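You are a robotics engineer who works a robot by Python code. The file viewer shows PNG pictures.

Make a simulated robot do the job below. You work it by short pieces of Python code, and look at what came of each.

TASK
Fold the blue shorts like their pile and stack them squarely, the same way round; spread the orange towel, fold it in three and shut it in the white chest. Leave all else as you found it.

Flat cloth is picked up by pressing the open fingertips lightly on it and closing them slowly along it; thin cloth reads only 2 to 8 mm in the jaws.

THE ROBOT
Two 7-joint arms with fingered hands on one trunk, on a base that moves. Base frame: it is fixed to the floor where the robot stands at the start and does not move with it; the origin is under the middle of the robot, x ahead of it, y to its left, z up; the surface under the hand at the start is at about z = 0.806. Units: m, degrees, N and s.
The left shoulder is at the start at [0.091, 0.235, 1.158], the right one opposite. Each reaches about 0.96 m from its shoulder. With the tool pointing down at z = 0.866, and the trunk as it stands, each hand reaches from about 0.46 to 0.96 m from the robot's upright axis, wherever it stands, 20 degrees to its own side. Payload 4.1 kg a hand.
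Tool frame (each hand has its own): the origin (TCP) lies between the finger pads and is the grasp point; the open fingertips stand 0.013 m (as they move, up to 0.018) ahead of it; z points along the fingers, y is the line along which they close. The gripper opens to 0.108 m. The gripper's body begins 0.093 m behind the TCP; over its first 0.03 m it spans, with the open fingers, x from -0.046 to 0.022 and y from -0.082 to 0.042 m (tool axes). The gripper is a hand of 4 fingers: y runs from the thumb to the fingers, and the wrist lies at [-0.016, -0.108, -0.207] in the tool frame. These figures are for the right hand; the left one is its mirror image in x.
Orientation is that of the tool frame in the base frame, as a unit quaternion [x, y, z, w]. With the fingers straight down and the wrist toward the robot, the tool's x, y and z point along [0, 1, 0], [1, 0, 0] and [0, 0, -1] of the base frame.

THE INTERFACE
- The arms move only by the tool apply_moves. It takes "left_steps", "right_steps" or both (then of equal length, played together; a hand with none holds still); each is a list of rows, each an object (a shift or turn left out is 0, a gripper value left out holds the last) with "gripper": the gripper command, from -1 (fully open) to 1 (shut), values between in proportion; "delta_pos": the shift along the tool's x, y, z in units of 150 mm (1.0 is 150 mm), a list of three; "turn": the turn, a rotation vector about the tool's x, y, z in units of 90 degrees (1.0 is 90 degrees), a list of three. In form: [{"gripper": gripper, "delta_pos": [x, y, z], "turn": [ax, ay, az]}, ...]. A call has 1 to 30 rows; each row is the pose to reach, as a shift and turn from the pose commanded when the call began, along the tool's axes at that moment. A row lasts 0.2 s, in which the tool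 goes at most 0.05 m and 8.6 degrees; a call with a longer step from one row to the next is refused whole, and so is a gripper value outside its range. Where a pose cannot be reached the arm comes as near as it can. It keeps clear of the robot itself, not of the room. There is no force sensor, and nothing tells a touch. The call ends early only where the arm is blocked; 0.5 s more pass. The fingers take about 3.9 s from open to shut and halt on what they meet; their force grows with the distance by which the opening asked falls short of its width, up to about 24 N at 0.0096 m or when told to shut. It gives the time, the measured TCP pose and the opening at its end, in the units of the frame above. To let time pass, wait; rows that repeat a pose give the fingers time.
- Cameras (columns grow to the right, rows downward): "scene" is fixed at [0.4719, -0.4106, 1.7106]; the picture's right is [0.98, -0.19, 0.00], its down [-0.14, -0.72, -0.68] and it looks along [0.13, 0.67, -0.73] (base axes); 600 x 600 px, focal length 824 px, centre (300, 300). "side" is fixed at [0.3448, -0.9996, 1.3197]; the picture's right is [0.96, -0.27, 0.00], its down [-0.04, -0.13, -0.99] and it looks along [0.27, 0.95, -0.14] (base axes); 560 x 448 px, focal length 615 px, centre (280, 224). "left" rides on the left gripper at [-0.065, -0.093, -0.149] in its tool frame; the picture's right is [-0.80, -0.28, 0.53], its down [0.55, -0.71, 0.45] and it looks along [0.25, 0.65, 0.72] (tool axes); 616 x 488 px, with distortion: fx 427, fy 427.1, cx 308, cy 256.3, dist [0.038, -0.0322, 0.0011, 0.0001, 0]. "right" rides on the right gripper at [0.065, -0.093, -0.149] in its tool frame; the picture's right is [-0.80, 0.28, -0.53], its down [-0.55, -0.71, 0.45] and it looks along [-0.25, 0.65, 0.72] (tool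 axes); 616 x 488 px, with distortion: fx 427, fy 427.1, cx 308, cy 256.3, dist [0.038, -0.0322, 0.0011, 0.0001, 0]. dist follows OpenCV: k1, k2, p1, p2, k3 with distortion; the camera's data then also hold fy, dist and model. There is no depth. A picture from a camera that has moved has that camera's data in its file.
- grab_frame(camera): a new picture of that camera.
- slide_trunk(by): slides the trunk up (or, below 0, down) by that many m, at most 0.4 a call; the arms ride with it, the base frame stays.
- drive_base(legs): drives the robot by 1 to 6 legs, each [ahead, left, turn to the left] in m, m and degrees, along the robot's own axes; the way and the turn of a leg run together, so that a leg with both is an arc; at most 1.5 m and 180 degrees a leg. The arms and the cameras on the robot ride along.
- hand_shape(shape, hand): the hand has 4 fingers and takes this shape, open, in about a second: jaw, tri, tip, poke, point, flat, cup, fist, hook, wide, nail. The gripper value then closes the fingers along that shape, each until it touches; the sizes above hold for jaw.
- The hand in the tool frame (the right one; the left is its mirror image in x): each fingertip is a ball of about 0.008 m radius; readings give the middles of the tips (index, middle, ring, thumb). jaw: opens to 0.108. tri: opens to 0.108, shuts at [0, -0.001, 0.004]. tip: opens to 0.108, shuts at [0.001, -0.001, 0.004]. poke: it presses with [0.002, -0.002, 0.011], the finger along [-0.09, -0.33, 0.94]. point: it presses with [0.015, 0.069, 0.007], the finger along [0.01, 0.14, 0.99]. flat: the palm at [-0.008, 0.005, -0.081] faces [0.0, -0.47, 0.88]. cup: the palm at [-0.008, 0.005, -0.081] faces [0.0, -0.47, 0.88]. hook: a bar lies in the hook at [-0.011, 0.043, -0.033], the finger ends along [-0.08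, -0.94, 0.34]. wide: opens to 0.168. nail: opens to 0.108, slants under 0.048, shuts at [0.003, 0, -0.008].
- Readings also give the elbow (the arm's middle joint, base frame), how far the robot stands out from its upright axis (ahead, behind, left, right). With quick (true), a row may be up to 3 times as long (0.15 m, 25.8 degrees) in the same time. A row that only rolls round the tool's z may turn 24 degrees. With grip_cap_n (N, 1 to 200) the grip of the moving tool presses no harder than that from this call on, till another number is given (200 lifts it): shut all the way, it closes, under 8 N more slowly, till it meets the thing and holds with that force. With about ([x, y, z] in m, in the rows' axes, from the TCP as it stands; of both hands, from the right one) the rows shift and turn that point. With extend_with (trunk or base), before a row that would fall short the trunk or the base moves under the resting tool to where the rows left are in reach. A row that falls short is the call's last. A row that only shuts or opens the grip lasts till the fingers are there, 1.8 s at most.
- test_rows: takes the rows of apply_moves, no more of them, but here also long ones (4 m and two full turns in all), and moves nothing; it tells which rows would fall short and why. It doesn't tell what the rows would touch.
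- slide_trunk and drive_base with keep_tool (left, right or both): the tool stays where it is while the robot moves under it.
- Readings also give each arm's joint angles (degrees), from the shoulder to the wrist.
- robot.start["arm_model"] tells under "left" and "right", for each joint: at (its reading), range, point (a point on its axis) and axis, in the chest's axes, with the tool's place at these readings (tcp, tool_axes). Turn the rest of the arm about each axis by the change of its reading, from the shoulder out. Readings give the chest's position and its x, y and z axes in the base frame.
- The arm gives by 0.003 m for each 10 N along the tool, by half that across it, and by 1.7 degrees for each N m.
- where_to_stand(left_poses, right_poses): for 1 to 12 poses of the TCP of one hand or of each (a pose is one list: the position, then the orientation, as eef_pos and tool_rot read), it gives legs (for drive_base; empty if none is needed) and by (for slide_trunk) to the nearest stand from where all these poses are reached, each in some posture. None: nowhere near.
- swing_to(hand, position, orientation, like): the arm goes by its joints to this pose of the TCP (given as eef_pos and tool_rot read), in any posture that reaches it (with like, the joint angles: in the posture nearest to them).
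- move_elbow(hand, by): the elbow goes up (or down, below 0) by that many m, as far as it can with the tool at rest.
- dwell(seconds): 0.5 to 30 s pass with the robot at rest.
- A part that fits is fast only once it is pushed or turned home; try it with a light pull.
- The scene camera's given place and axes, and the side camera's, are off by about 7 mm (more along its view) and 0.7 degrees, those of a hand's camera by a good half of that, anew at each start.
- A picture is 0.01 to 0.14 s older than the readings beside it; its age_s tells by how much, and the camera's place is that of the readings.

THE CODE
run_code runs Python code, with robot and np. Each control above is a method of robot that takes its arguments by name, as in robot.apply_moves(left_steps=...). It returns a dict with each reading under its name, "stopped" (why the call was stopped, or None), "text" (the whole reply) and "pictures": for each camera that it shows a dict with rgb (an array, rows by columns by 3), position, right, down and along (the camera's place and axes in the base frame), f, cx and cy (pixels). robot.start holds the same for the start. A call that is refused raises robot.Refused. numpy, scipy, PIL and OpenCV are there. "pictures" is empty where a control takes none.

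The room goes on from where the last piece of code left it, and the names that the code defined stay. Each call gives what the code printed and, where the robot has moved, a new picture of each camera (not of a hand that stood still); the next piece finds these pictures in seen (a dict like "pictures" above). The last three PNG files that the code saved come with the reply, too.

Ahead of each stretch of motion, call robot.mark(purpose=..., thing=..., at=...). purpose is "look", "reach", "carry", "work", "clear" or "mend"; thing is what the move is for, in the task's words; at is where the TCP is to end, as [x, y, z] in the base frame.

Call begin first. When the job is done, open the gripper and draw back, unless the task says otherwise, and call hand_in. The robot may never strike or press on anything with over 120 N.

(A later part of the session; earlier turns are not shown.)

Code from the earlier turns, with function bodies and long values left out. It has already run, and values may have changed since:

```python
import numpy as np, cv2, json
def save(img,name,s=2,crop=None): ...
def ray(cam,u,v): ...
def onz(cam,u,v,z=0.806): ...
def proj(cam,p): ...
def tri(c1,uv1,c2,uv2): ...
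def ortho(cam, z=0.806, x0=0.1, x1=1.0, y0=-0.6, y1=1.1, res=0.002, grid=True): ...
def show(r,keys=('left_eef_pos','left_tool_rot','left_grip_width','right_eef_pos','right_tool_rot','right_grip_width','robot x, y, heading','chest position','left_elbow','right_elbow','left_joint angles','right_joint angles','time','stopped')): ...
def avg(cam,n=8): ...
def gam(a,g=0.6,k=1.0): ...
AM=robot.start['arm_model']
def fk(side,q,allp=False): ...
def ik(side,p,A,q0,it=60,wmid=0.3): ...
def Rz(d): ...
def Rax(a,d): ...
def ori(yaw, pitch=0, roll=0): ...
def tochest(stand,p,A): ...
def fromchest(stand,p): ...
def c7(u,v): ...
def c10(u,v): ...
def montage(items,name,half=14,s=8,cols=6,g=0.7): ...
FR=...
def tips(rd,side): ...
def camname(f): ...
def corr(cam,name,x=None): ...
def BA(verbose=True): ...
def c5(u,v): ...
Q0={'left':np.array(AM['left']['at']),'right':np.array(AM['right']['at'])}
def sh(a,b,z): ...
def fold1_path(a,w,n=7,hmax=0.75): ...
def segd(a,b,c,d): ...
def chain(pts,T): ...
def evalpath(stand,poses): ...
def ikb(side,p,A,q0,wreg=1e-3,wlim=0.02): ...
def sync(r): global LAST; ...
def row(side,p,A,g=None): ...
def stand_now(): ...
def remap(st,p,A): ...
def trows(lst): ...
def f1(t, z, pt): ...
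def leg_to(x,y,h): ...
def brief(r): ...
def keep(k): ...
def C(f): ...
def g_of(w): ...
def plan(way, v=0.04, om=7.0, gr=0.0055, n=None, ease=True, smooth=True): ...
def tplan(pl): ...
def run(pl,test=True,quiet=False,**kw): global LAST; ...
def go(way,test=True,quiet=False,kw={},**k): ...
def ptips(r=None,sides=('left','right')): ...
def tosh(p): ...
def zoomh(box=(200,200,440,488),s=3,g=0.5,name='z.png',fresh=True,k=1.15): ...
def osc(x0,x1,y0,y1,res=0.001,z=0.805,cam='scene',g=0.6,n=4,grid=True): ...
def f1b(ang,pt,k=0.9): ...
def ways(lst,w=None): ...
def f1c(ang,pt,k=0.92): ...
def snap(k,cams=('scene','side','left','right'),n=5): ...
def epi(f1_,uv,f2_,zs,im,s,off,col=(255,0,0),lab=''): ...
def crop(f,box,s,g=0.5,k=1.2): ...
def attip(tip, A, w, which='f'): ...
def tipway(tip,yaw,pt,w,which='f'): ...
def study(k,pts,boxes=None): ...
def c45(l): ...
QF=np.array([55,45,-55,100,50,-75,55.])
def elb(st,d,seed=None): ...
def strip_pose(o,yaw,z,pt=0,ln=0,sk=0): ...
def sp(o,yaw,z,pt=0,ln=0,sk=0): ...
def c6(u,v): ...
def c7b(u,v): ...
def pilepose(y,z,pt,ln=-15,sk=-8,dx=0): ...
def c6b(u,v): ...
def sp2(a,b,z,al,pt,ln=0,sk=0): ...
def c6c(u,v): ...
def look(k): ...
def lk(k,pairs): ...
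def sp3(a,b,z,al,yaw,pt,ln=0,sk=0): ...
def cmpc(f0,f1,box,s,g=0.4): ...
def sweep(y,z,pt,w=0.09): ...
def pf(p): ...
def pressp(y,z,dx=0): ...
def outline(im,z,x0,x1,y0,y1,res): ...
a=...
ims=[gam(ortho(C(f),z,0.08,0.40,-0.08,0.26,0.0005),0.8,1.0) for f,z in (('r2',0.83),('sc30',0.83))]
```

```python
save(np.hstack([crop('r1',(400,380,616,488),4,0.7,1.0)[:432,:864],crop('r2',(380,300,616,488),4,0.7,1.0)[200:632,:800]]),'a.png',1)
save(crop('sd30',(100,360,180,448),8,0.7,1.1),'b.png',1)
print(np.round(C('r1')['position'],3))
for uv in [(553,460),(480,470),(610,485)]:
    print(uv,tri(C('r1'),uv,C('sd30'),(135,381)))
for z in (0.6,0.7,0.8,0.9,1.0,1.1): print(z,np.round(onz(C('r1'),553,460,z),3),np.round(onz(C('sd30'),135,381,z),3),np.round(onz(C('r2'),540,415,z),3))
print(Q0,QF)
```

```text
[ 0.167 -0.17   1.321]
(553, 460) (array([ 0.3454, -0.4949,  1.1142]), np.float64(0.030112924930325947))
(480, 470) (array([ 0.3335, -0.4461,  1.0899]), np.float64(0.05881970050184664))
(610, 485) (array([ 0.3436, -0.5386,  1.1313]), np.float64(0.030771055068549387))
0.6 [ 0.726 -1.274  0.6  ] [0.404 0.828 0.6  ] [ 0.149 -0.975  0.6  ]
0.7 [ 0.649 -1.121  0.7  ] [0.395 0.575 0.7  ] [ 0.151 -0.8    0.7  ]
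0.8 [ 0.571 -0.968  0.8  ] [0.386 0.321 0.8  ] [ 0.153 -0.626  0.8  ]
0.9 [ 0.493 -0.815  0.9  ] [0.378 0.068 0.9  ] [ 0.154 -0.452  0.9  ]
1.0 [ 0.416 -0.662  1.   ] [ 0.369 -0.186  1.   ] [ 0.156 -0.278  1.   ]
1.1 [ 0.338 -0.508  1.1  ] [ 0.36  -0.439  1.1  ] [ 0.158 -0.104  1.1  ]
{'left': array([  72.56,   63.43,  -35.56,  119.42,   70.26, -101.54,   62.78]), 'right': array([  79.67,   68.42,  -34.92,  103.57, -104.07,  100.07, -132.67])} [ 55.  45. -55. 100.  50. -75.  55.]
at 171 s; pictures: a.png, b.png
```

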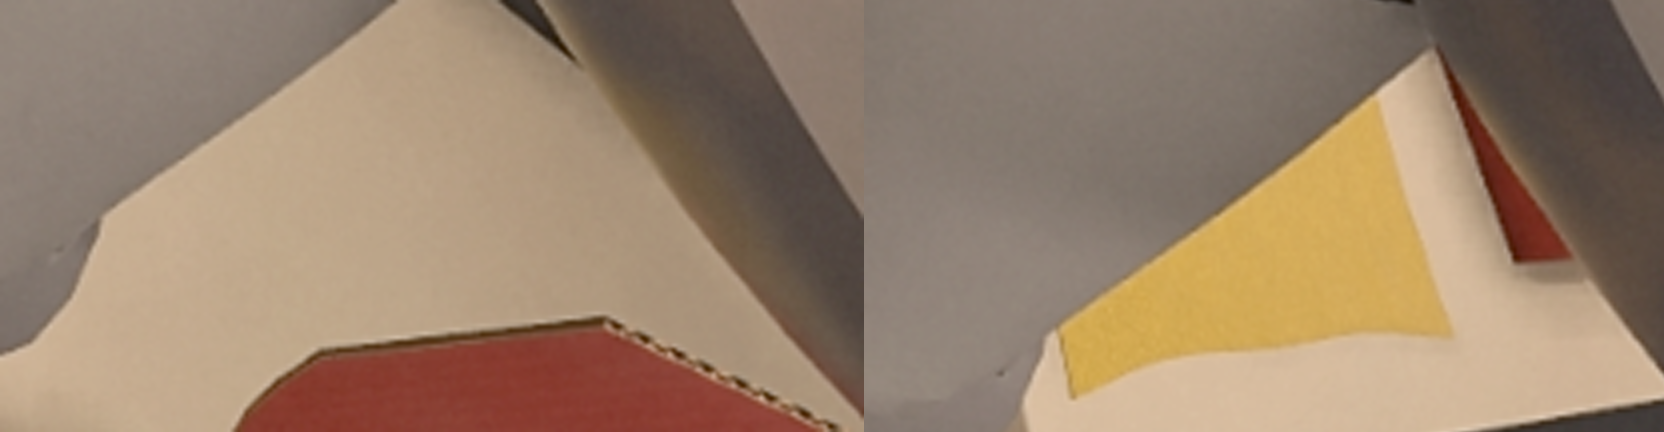

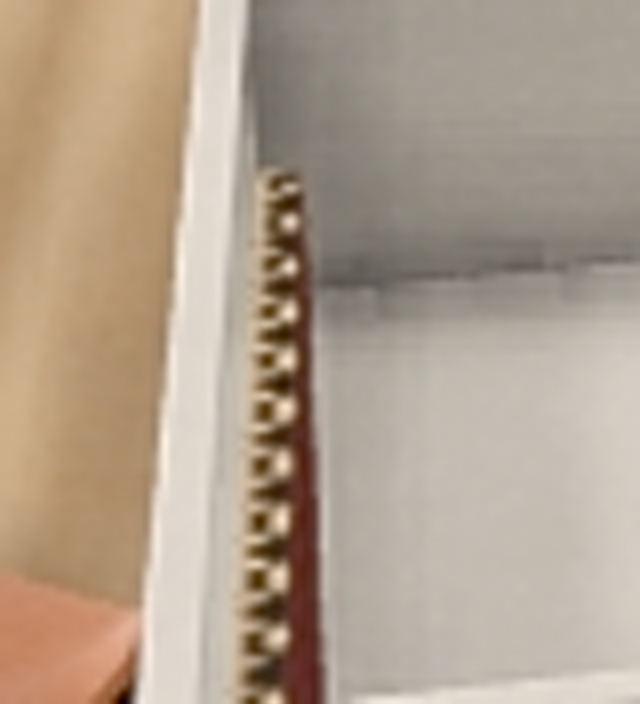

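```python
GL=(np.array([0.195,0.163,0.816]),ori(8,0,-8)); GR=(np.array([0.29,0.04,0.82]),ori(10,10,8))
for st in [(-0.36,0.12,0,0),(-0.40,0.12,0,0),(-0.40,0.2,-8,0),(-0.38,0.10,0,0.08)]:
    print(st)
    for dz,pt in ((0,0),(0.12,0),(0.3,20),(0.5,40)):
        d={'left':(GL[0]+[0,0,dz],Rax([0,1,0],-pt)@GL[1]),'right':(GR[0]+[0,0,dz],Rax([0,1,0],-pt)@GR[1])}
        print('  ',dz,elb(st,d,{'left':LAST['left_joint angles'],'right':QF}))
    print(trows([(st,{'left':(GL[0]+[0,0,dz],GL[1]),'right':(GR[0]+[0,0,dz],GR[1])}) for dz in (0.15,0,0.2)]))
print(AM['left']['range'])
```

```text
(-0.36, 0.12, 0, 0)
   0 [('l', 0.0, 15, [78, 44, -102, 128, 29, -79, 127], [0.08, 0.52, 1.13]), ('r', 0.0, 29, [41, 39, -56, 115, 17, -71, 70], [-0.02, -0.31, 0.93])]
   0.12 [('l', 0.0, 8, [93, 50, -97, 135, 46, -79, 125], [0.07, 0.52, 1.23]), ('r', 0.0, 21, [54, 45, -53, 123, 31, -80, 73], [0.03, -0.32, 1.01])]
   0.3 [('l', 0.0, 1, [98, 54, -78, 143, 47, -97, 121], [0.06, 0.53, 1.28]), ('r', 0.0, 13, [65, 49, -48, 131, 27, -86, 73], [0.05, -0.32, 1.09])]
   0.5 [('l', 0.0, 5, [127, 62, -86, 138, 51, -89, 119], [-0.04, 0.53, 1.42]), ('r', 0.0, 16, [80, 51, -43, 127, 25, -85, 69], [0.07, -0.31, 1.19])]
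every row is in reach
(-0.4, 0.12, 0, 0)
   0 [('l', 0.0, 22, [79, 44, -102, 122, 32, -73, 124], [0.05, 0.51, 1.13]), ('r', 0.0, 36, [44, 38, -56, 108, 20, -67, 67], [-0.04, -0.3, 0.94])]
   0.12 [('l', 0.0, 15, [93, 50, -97, 129, 48, -75, 120], [0.04, 0.52, 1.23]), ('r', 0.0, 28, [56, 43, -53, 115, 33, -76, 69], [-0.0, -0.31, 1.02])]
   0.3 [('l', 0.0, 7, [108, 56, -92, 137, 47, -83, 123], [-0.0, 0.53, 1.33]), ('r', 0.0, 20, [65, 47, -48, 123, 27, -81, 70], [0.02, -0.31, 1.09])]
   0.5 [('l', 0.0, 11, [124, 61, -87, 133, 47, -85, 116], [-0.06, 0.53, 1.4]), ('r', 0.0, 23, [79, 49, -42, 120, 24, -80, 65], [0.03, -0.3, 1.18])]
every row is in reach
(-0.4, 0.2, -8, 0)
   0 [('l', 0.0, 22, [80, 42, -101, 122, 34, -79, 130], [0.1, 0.51, 1.13]), ('r', 0.0, 40, [47, 37, -56, 103, 26, -60, 58], [-0.09, -0.26, 0.95])]
   0.12 [('l', 0.0, 15, [94, 48, -97, 129, 50, -80, 128], [0.09, 0.52, 1.23]), ('r', 0.0, 33, [57, 42, -52, 110, 38, -70, 60], [-0.06, -0.27, 1.02])]
   0.3 [('l', 0.0, 7, [113, 53, -96, 136, 51, -88, 131], [0.05, 0.52, 1.35]), ('r', 0.0, 24, [64, 46, -45, 119, 31, -73, 62], [-0.05, -0.28, 1.08])]
   0.5 [('l', 0.0, 12, [131, 57, -94, 131, 52, -91, 122], [-0.02, 0.53, 1.43]), ('r', 0.0, 27, [77, 47, -39, 116, 27, -70, 59], [-0.03, -0.27, 1.16])]
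every row is in reach
(-0.38, 0.1, 0, 0.08)
   0 [('l', 0.0, 25, [70, 43, -104, 118, 20, -72, 125], [0.05, 0.5, 1.15]), ('r', 0.0, 42, [38, 33, -59, 102, 10, -62, 69], [-0.05, -0.29, 0.97])]
   0.12 [('l', 0.0, 14, [82, 49, -100, 129, 34, -75, 124], [0.05, 0.52, 1.24]), ('r', 0.0, 30, [48, 38, -56, 113, 22, -74, 70], [-0.01, -0.31, 1.04])]
   0.3 [('l', 0.0, 1, [98, 56, -97, 142, 33, -88, 128], [0.03, 0.52, 1.35]), ('r', 0.0, 18, [56, 42, -51, 125, 14, -82, 71], [0.02, -0.32, 1.1])]
   0.5 [('l', 0.0, 1, [110, 61, -84, 143, 36, -95, 120], [-0.01, 0.53, 1.42]), ('r', 0.0, 17, [71, 44, -46, 127, 12, -83, 68], [0.05, -0.31, 1.19])]
every row is in reach
[[-66.0, 170.0], [-23.0, 147.0], [-147.0, 147.0], [2.0, 144.0], [-164.0, 164.0], [-115.0, 115.0], [-172.0, 172.0]]
at 171 s; pictures: scene, side
```

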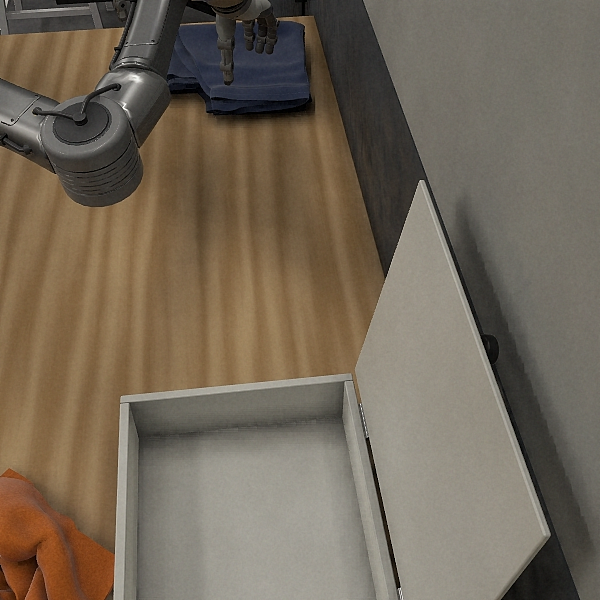

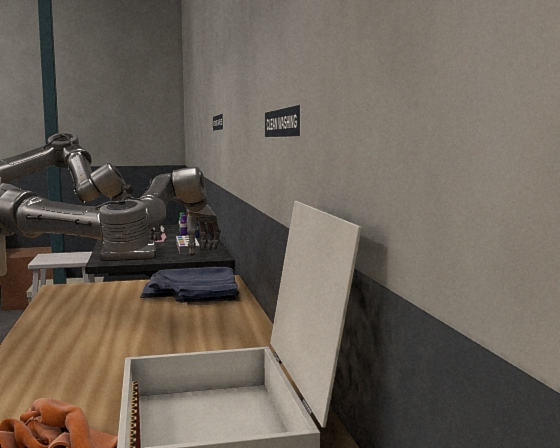

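```python
pts=np.array([[-0.7,0.2,0.1],[-0.6,0.5,0.1],[-0.6,-0.05,0.1],[-0.5,0.8,0.1]])
vis=[]
for f in FR:
    if f[0] in 'lr':
        uv,Z=proj(C(f),pts); ok=(Z>0)&(uv[:,0]>0)&(uv[:,0]<616)&(uv[:,1]>0)&(uv[:,1]<488)
        if ok.any(): vis.append(f); print(f,ok,uv.round())
ims=[gam(ortho(C(f),0.0,-1.5,0.3,-1.0,1.2,0.004),0.6,1.1) for f in ['r3','r4','r5']]
save(np.hstack(ims),'a.png',1)
```

```text
l1 [False False False  True] [[-36757. -50266.]
 [ -1658.  -3891.]
 [-38058. -35885.]
 [   272.    115.]]
r2 [ True False False False] [[   289.    320.]
 [  1561.  -1910.]
 [   193.    860.]
 [ 17496. -19181.]]
l3 [ True False False False] [[    304.     261.]
 [  -4449.    1140.]
 [    847.     -23.]
 [-128591.    -336.]]
r3 [False False  True False] [[440. 564.]
 [394. 731.]
 [417. 442.]
 [315. 863.]]
l4 [ True False False False] [[    132.     330.]
 [  -6279.    1588.]
 [    837.     -31.]
 [-221027.    2166.]]
r4 [False False  True False] [[453. 564.]
 [408. 735.]
 [428. 438.]
 [327. 854.]]
r5 [ True False  True False] [[396. 482.]
 [364. 599.]
 [374. 391.]
 [312. 773.]]
l6 [ True False False False] [[      211.       279.]
 [   -17441.      2210.]
 [      902.       119.]
 [-95048452.    218618.]]
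r6 [False False  True False] [[378. 537.]
 [380. 661.]
 [336. 451.]
 [378. 850.]]
l7 [False  True False False] [[  839.    -3.]
 [  483.   206.]
 [  784.   -45.]
 [-5415.   933.]]
r7 [ True  True  True False] [[437. 393.]
 [415. 483.]
 [413. 316.]
 [381. 621.]]
r8 [ True  True  True False] [[437. 393.]
 [415. 483.]
 [413. 316.]
 [381. 621.]]
r9 [ True  True  True False] [[437. 393.]
 [415. 483.]
 [413. 316.]
 [381. 621.]]
r10 [ True  True  True False] [[437. 393.]
 [415. 483.]
 [413. 316.]
 [381. 621.]]
l11 [False  True False False] [[  656.   140.]
 [  125.   290.]
 [  857.    -7.]
 [-3052.   139.]]
r11 [False False  True False] [[458. 574.]
 [392. 659.]
 [462. 477.]
 [294. 776.]]
r12 [False False False  True] [[397. 863.]
 [279. 829.]
 [466. 797.]
 [249. 470.]]
at 171 s; pictures: a.png
```

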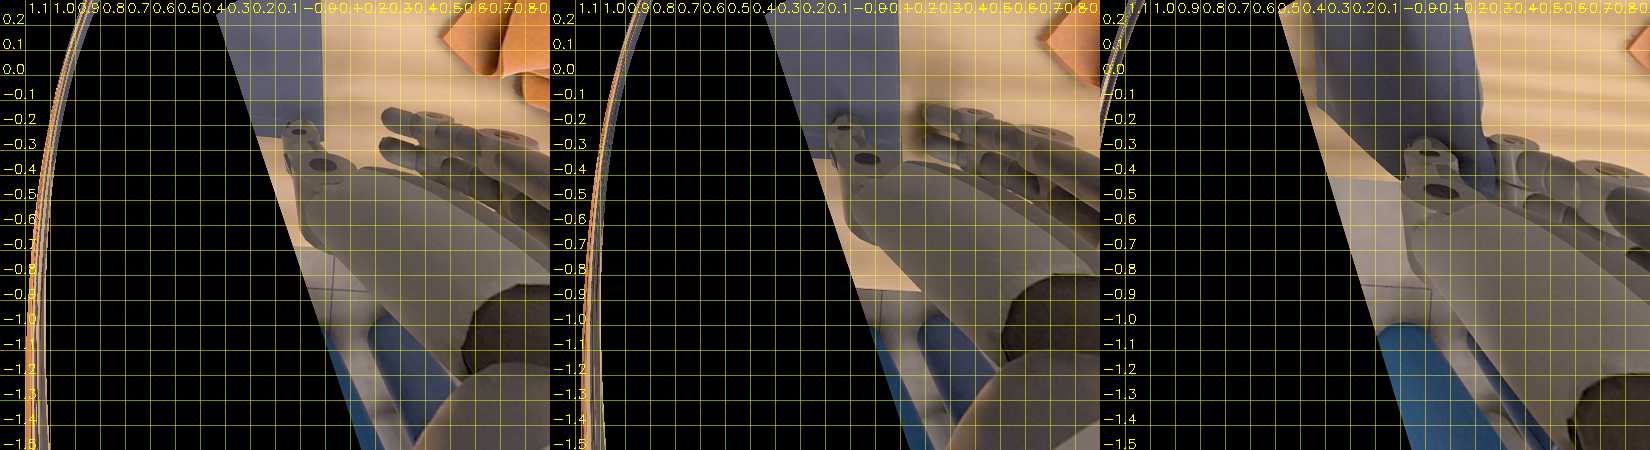

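```python
robot.mark(purpose='reach',thing='orange towel',at=[0.195,0.163,0.816])
R=robot.drive_base(legs=[leg_to(-0.39,0.24,-6)]); sync(R); brief(R)
snap(31)
save(np.hstack([gam(FR[f]['rgb'],0.7,1.05) for f in ('l31','r31')]),'a.png',1.4)
```

```text
left [0.1578, 0.1227, 0.999] w 0.0886 cmd-meas [0. 0. 0.] q [105.8, 32.4, -91.4, 121.1, 64.2, -84.1, 131.9] elb [0.082, 0.484, 1.288]
right [0.1608, -0.1381, 0.999] w 0.0892 cmd-meas [0. 0. 0.] q [40.6, 80.6, -27.3, 120.9, 83.8, -65.1, 21.1] elb [-0.235, -0.35, 1.131]
base [-0.3967, 0.2606, -5.8] chest z 1.1424 t 174.8 stopped None
at 175 s; pictures: scene, right, left, side, a.png
```

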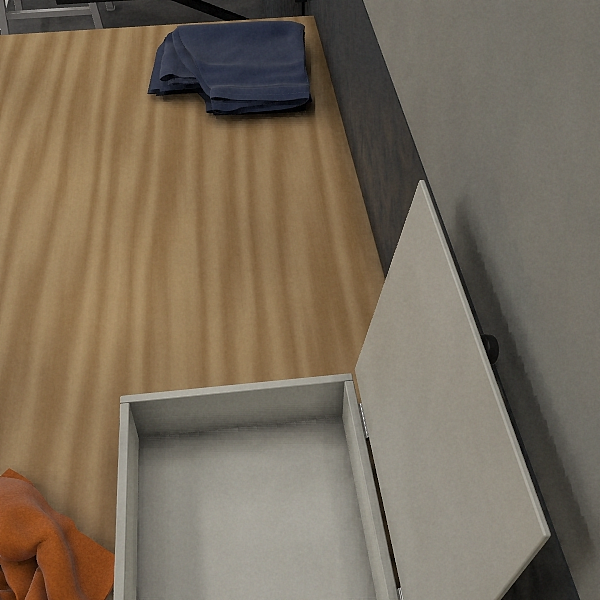

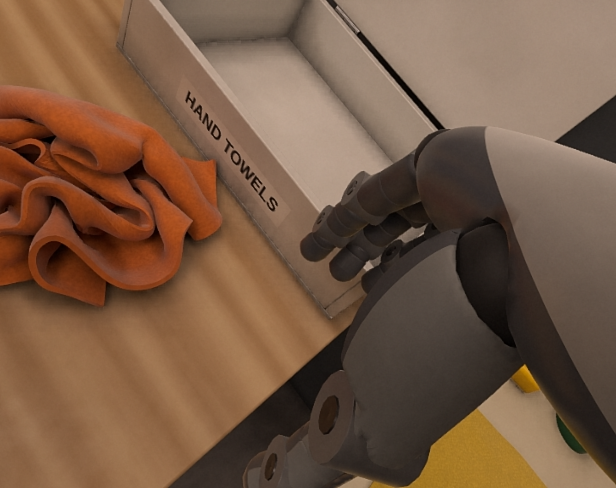

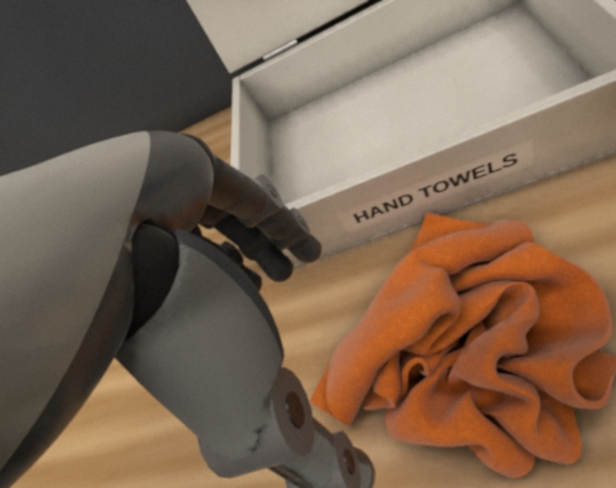

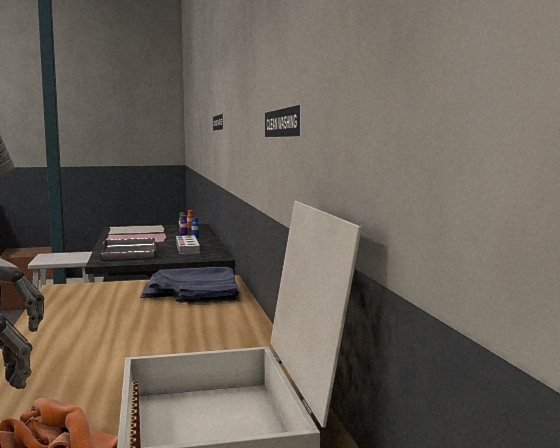

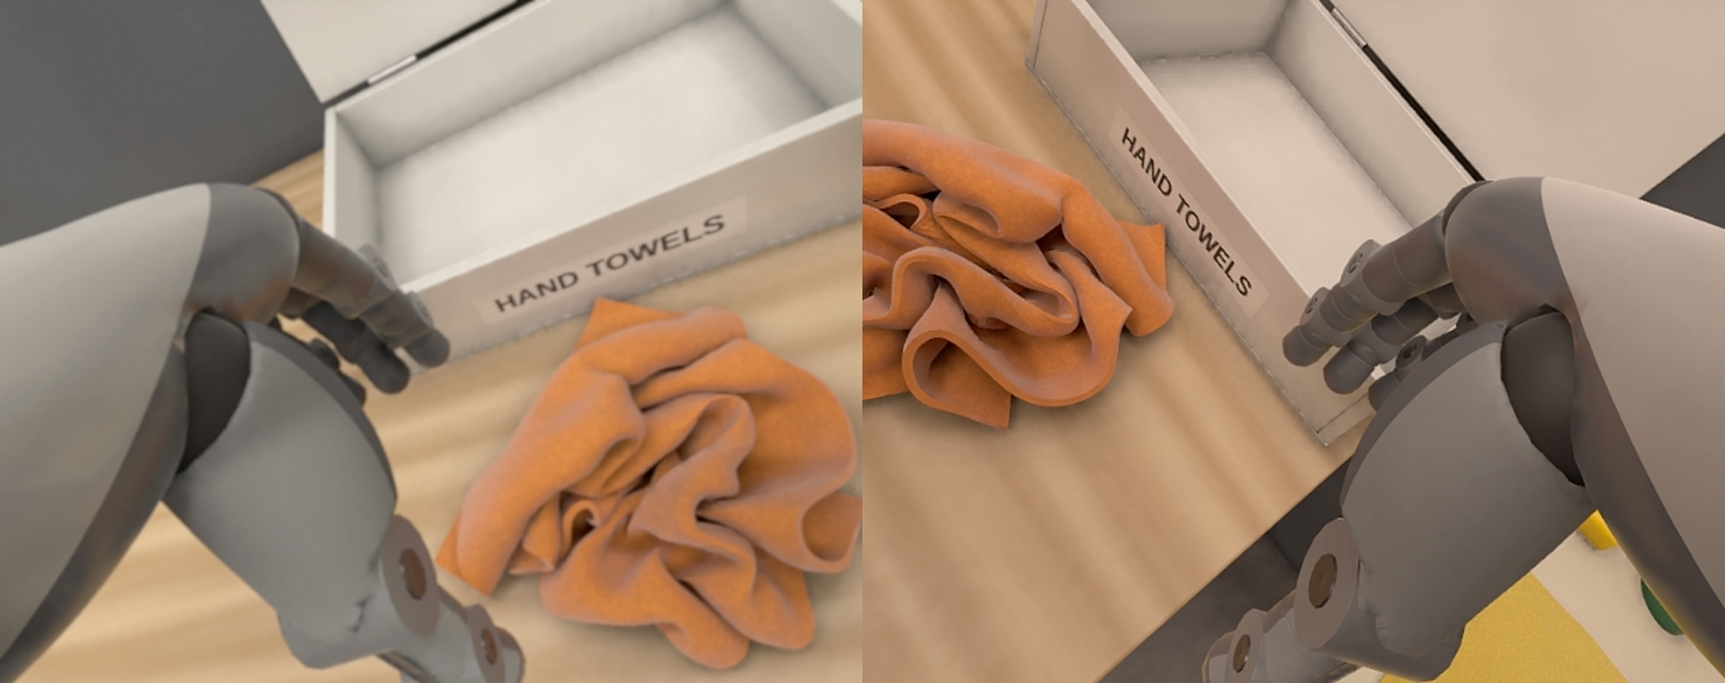

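```python
save(crop('r31',(0,70,250,320),5,0.7,1.1),'a.png',1)
save(crop('l31',(300,190,616,488),4,0.8,1.05),'b.png',1)
for nm,p in dict(A=(0.3503,0.0498,0.815),B=(0.2102,0.2092,0.8043),loop=(0.181,0.181,0.8177),l2=(0.1789,0.1322,0.8329)).items():
    print(nm,[proj(C(f),np.array([p]))[0].round(1) for f in ('l31','r31')])
```

```text
A [array([[427.7, 213.8]]), array([[213.6, 160.6]])]
B [array([[309.2, 403.1]]), array([[-22.3,  81.2]])]
loop [array([[339. , 423.9]]), array([[-42.7,  99.6]])]
l2 [array([[391.6, 403.6]]), array([[-11.4, 131.1]])]
at 175 s; pictures: a.png, b.png
```

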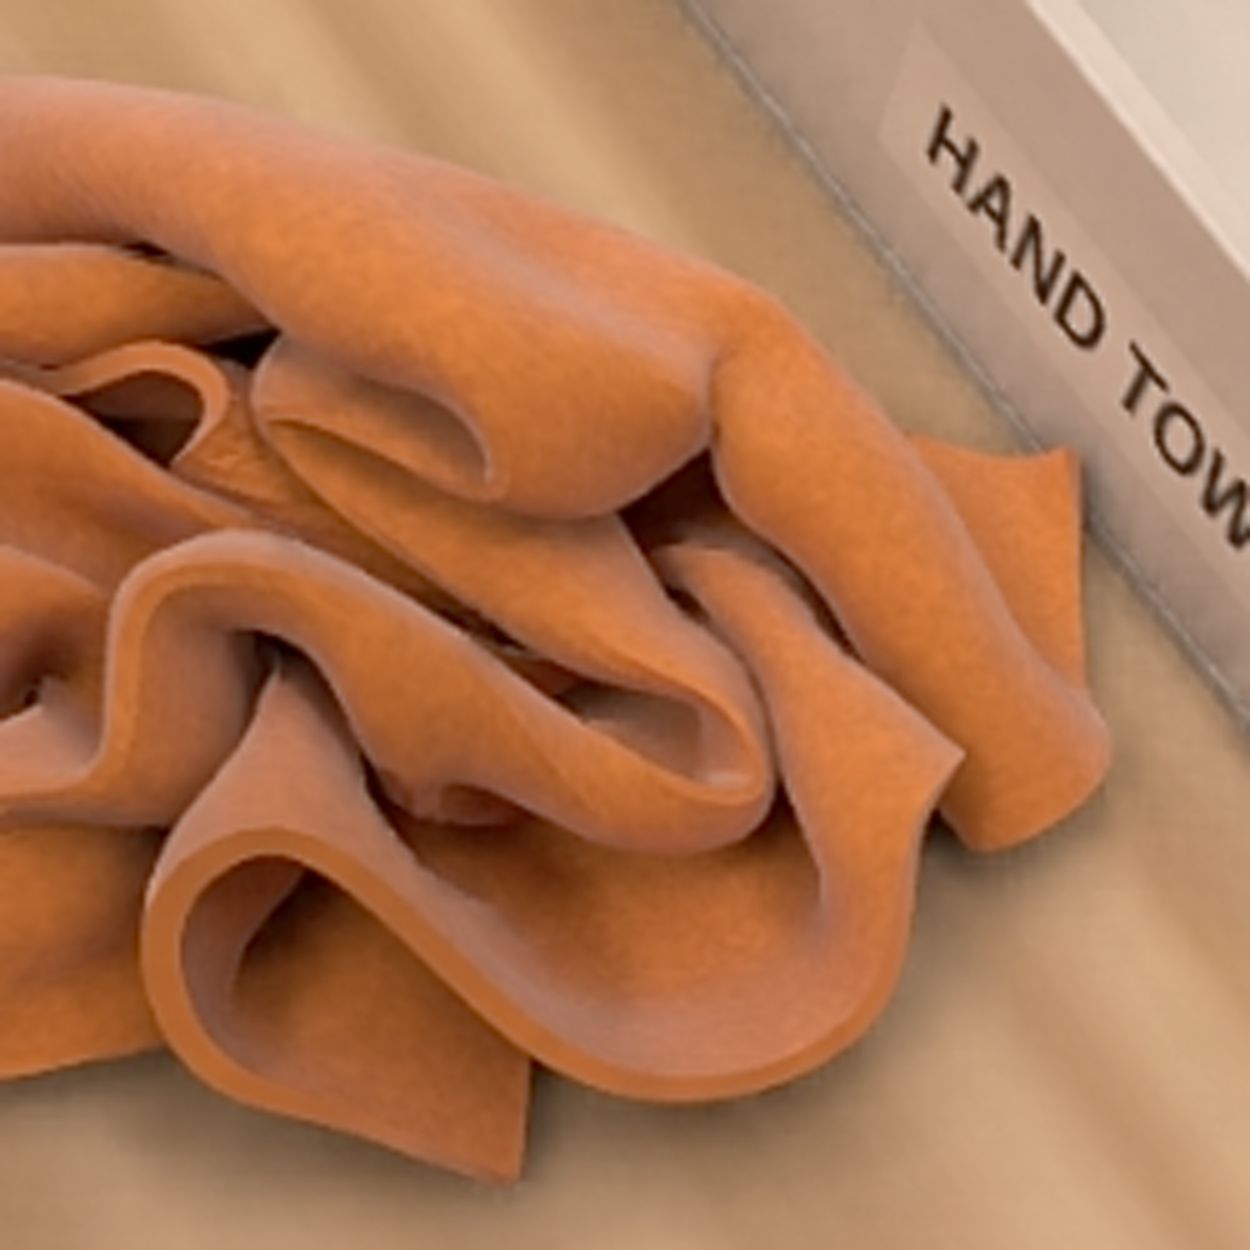

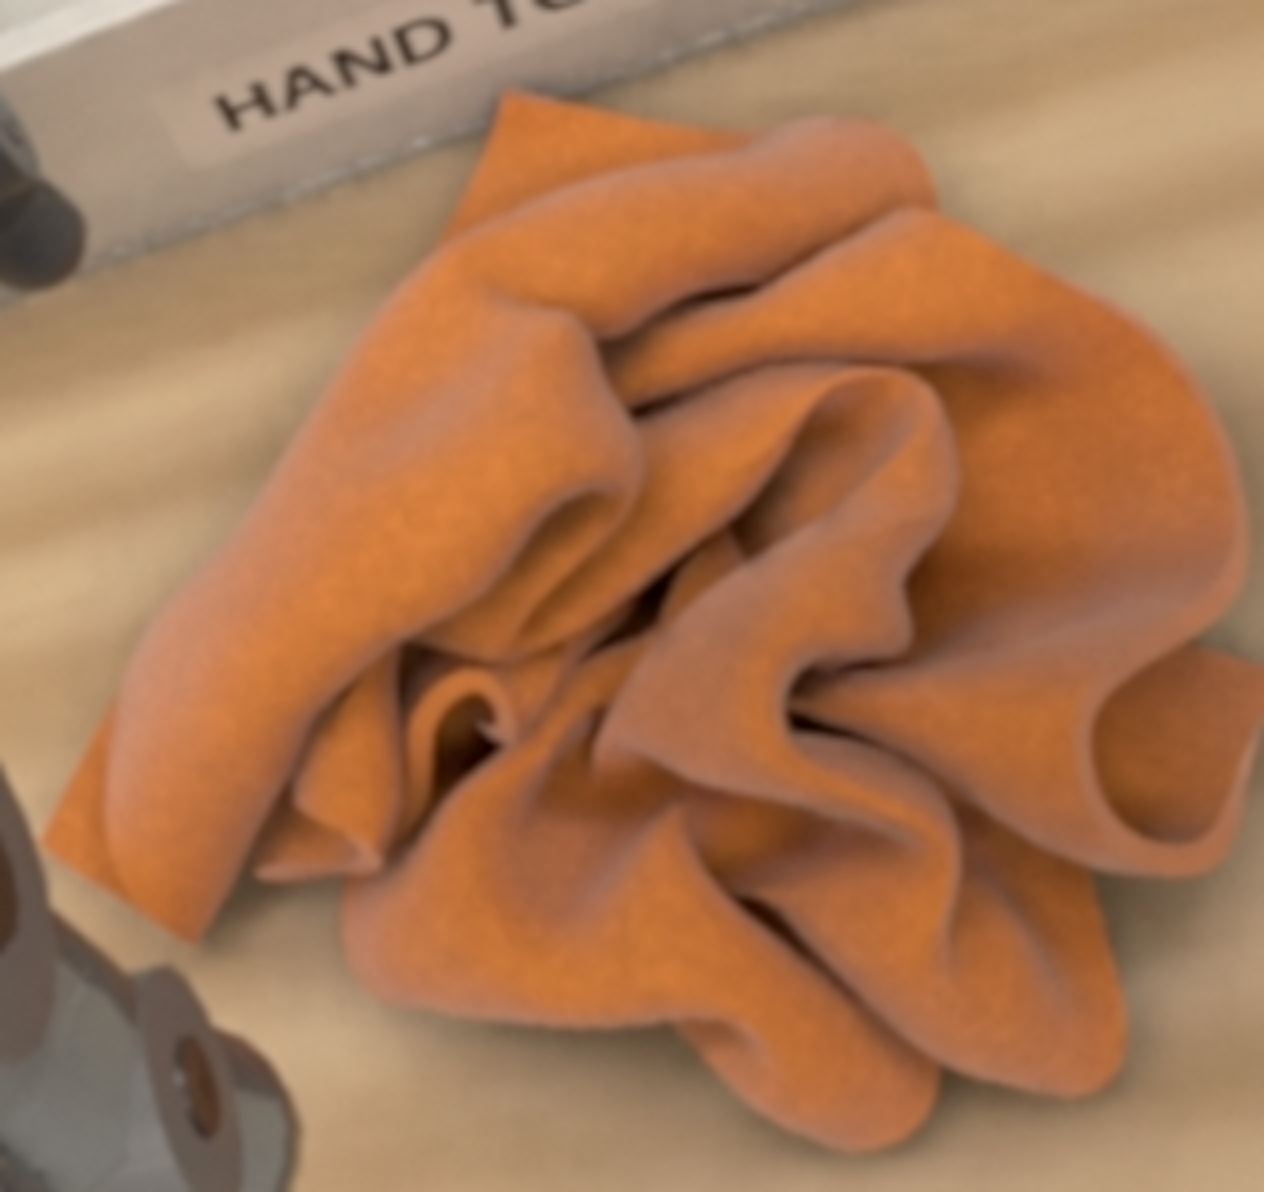

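```python
def vsec(f,o,d,s0,s1,z0,z1,res=0.0004,g=0.7):
    # picture of camera f laid on the vertical plane through o along the heading d
    e=np.array([np.cos(np.radians(d)),np.sin(np.radians(d)),0]); ss=np.arange(s0,s1,res); zs=np.arange(z1,z0,-res)
    S,Z=np.meshgrid(ss,zs); P=np.array([o[0],o[1],0])+S.ravel()[:,None]*e+Z.ravel()[:,None]*np.array([0,0,1.])
    uv,D=proj(C(f),P); m=uv.reshape(S.shape+(2,)).astype(np.float32)
    im=gam(cv2.remap(FR[f]['rgb'],m[...,0],m[...,1],cv2.INTER_CUBIC),g,1.05).copy()
    for s in np.arange(np.ceil(s0*50)/50,s1,0.02):
        c=int((s-s0)/res); cv2.line(im,(c,0),(c,6),(255,255,0),1); cv2.putText(im,'%.2f'%s,(c-12,18),0,0.35,(255,255,0),1)
        for z in np.arange(np.ceil(z0*50)/50,z1,0.02): cv2.circle(im,(c,int((z1-z)/res)),1,(255,255,0),-1)
    for z in np.arange(np.ceil(z0*50)/50,z1,0.02): cv2.putText(im,'%.2f'%z,(0,int((z1-z)/res)),0,0.35,(255,255,0),1)
    cv2.putText(im,f,(im.shape[1]-50,im.shape[0]-8),0,0.5,(255,255,255),1)
    return im
for y,nm in ((0.035,'a.png'),(0.0,'b.png')):
    ims=[vsec(f,(0,y),0,0.21,0.37,0.785,0.895) for f in ('r31','sd31','sc31','r2','r5','r3')]
    save(np.vstack([np.hstack(ims[:3]),np.hstack(ims[3:])]),nm,1.4)
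ims=[gam(ortho(C('l31'),z,0.10,0.38,-0.06,0.24,0.0005),0.8,1.0) for z in (0.81,0.84)]
save(np.hstack(ims),'c.png',1.4)
```

```text
at 175 s; pictures: a.png, b.png, c.png
```

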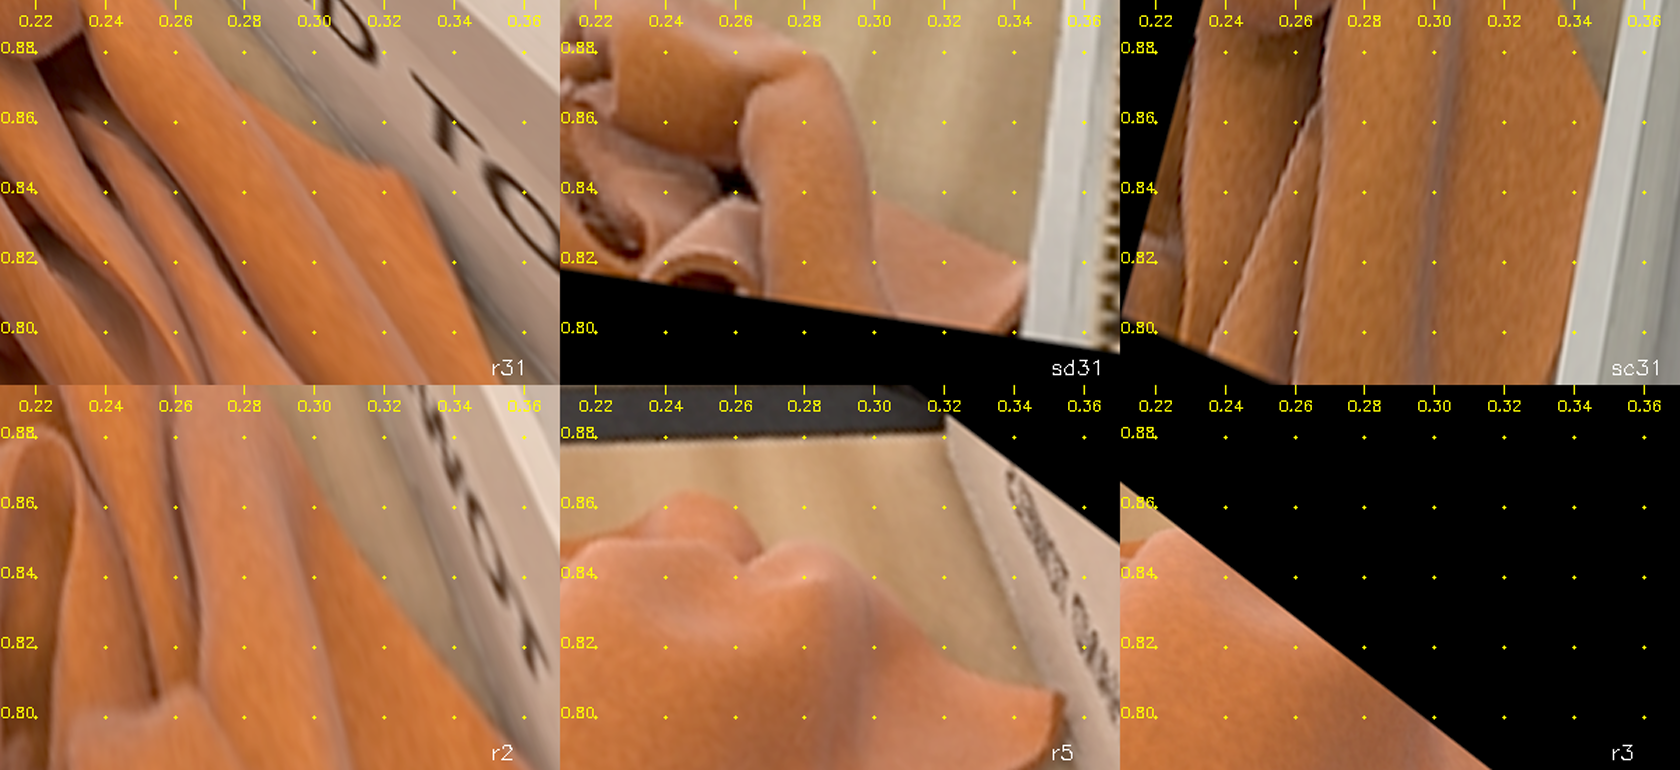

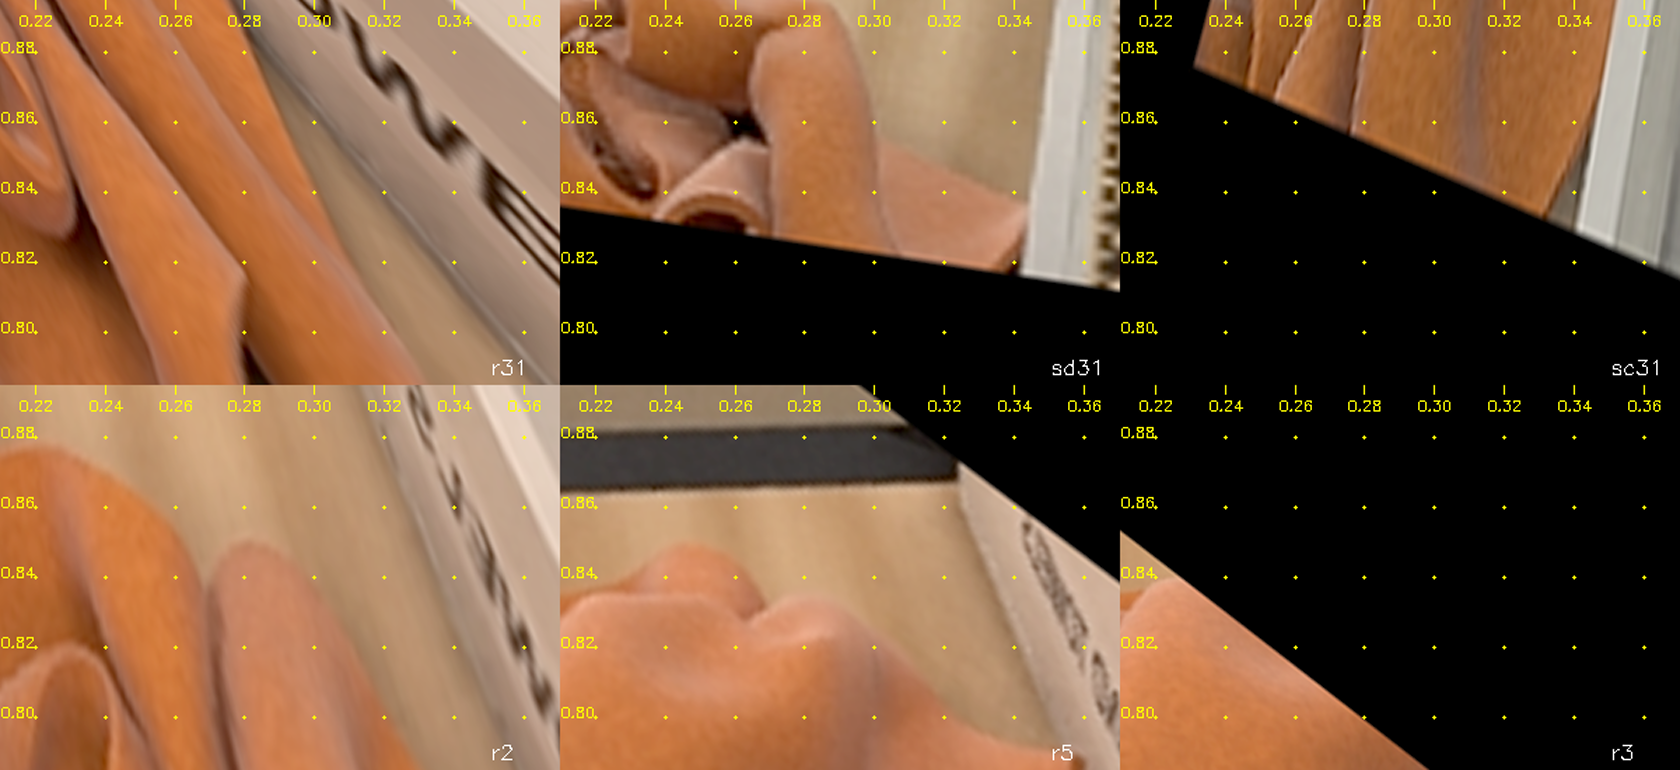

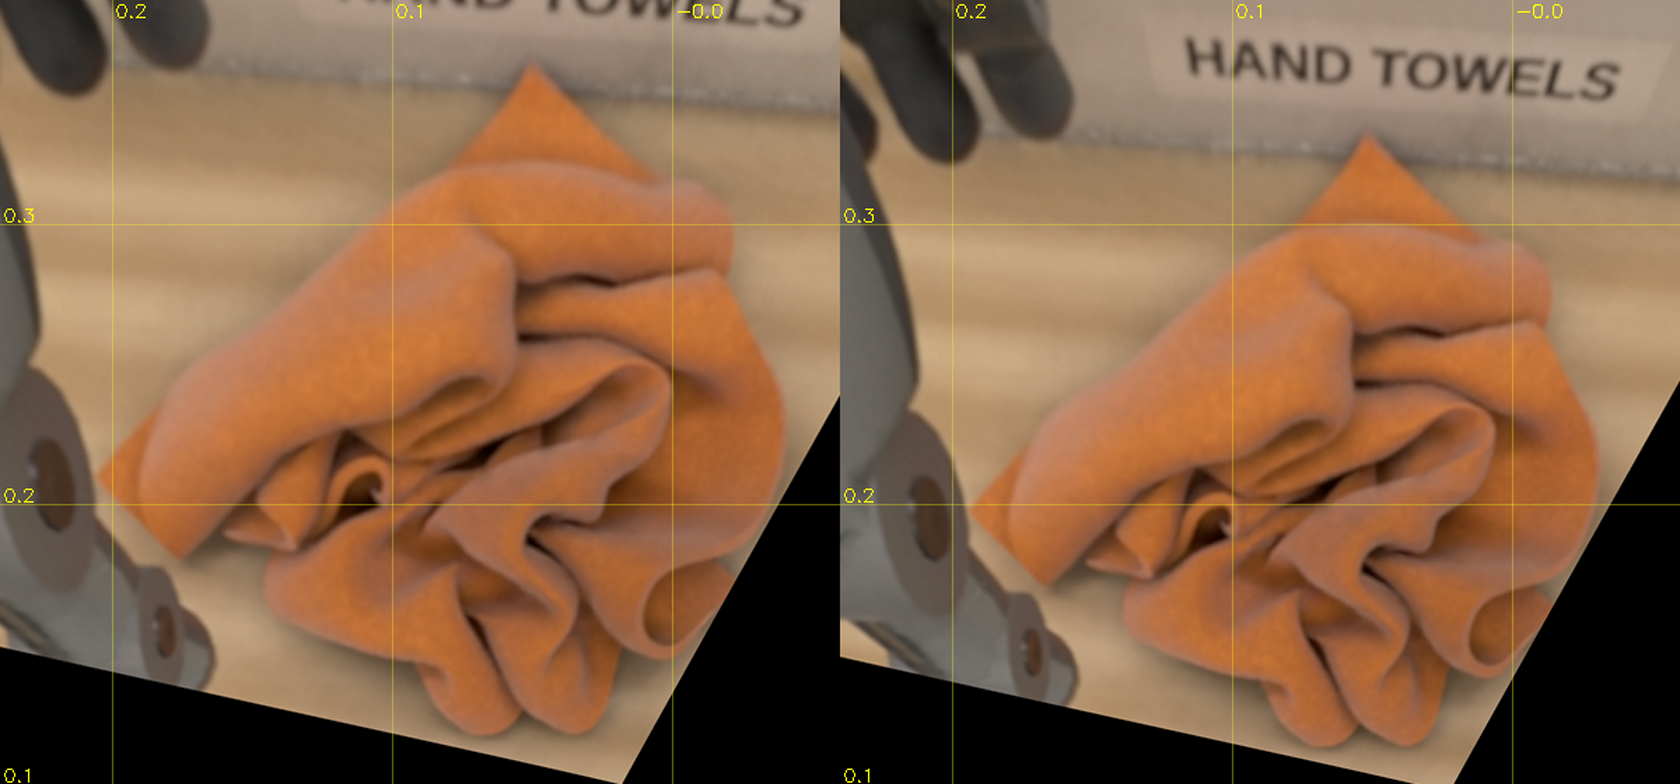

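```python
AL=ori(6,28,-8); AR=ori(2,5,8)
wL,wR=0.052,0.046
pL=attip((0.168,0.163,0.812),AL,wL,'t'); pR=attip((0.260,0.040,0.823),AR,wR,'t')
print(pL,pR)
robot.mark(purpose='reach',thing='orange towel',at=[float(v) for v in pL])
up=np.array([0,0,1.])
go({'left':[(pL+[-0.012,0.01,0.10],AL,0.06),(pL+[-0.004,0,0.04],AL,wL)],'right':[(pR+[-0.025,-0.03,0.11],AR,0.055),(pR+[-0.003,0,0.045],AR,wR)]},v=0.035,om=6)
snap(32)
save(np.hstack([gam(FR[f]['rgb'],0.7,1.05) for f in ('l32','r32')]),'a.png',1.4)
save(vsec('sd32',(0,0.04),0,0.12,0.40,0.79,0.98,0.0003),'b.png',1)
ptips()
```

```text
[0.196  0.1685 0.8303] [0.2904 0.0403 0.8286]
rows 10
left [0.1915, 0.1683, 0.8706] w 0.0516 cmd-meas [ 0.0005  0.0002 -0.0003] q [95.0, 22.6, -116.6, 120.7, 25.4, -100.4, 152.0] elb [0.1, 0.4479, 1.186]
right [0.2872, 0.0389, 0.8735] w 0.0466 cmd-meas [0.0002 0.0014 0.0001] q [47.5, 45.9, -48.3, 109.4, 36.0, -70.4, 59.7] elb [-0.09, -0.227, 0.988]
base [-0.3966, 0.2607, -5.8] chest z 1.1419 t 177.8 stopped None
["left joints allow a turn about the tool's z of: [210.0, -30.0]", "right joints allow a turn about the tool's z of: [120.0, -210.0]"]
left tool [[-0.0095, 0.0329, 0.0051], [0.0102, 0.0333, 0.0042], [0.0272, 0.0354, 0.0013], [0.0027, -0.0341, 0.0024]] z [0.8827 0.881  0.8822 0.8523]
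right tool [[0.0091, 0.0302, 0.0041], [-0.0101, 0.031, 0.0044], [-0.0264, 0.0321, 0.0], [-0.0026, -0.0311, 0.0035]] z [0.8733 0.8704 0.8726 0.867 ]
at 178 s; pictures: scene, right, left, side, a.png, b.png
```

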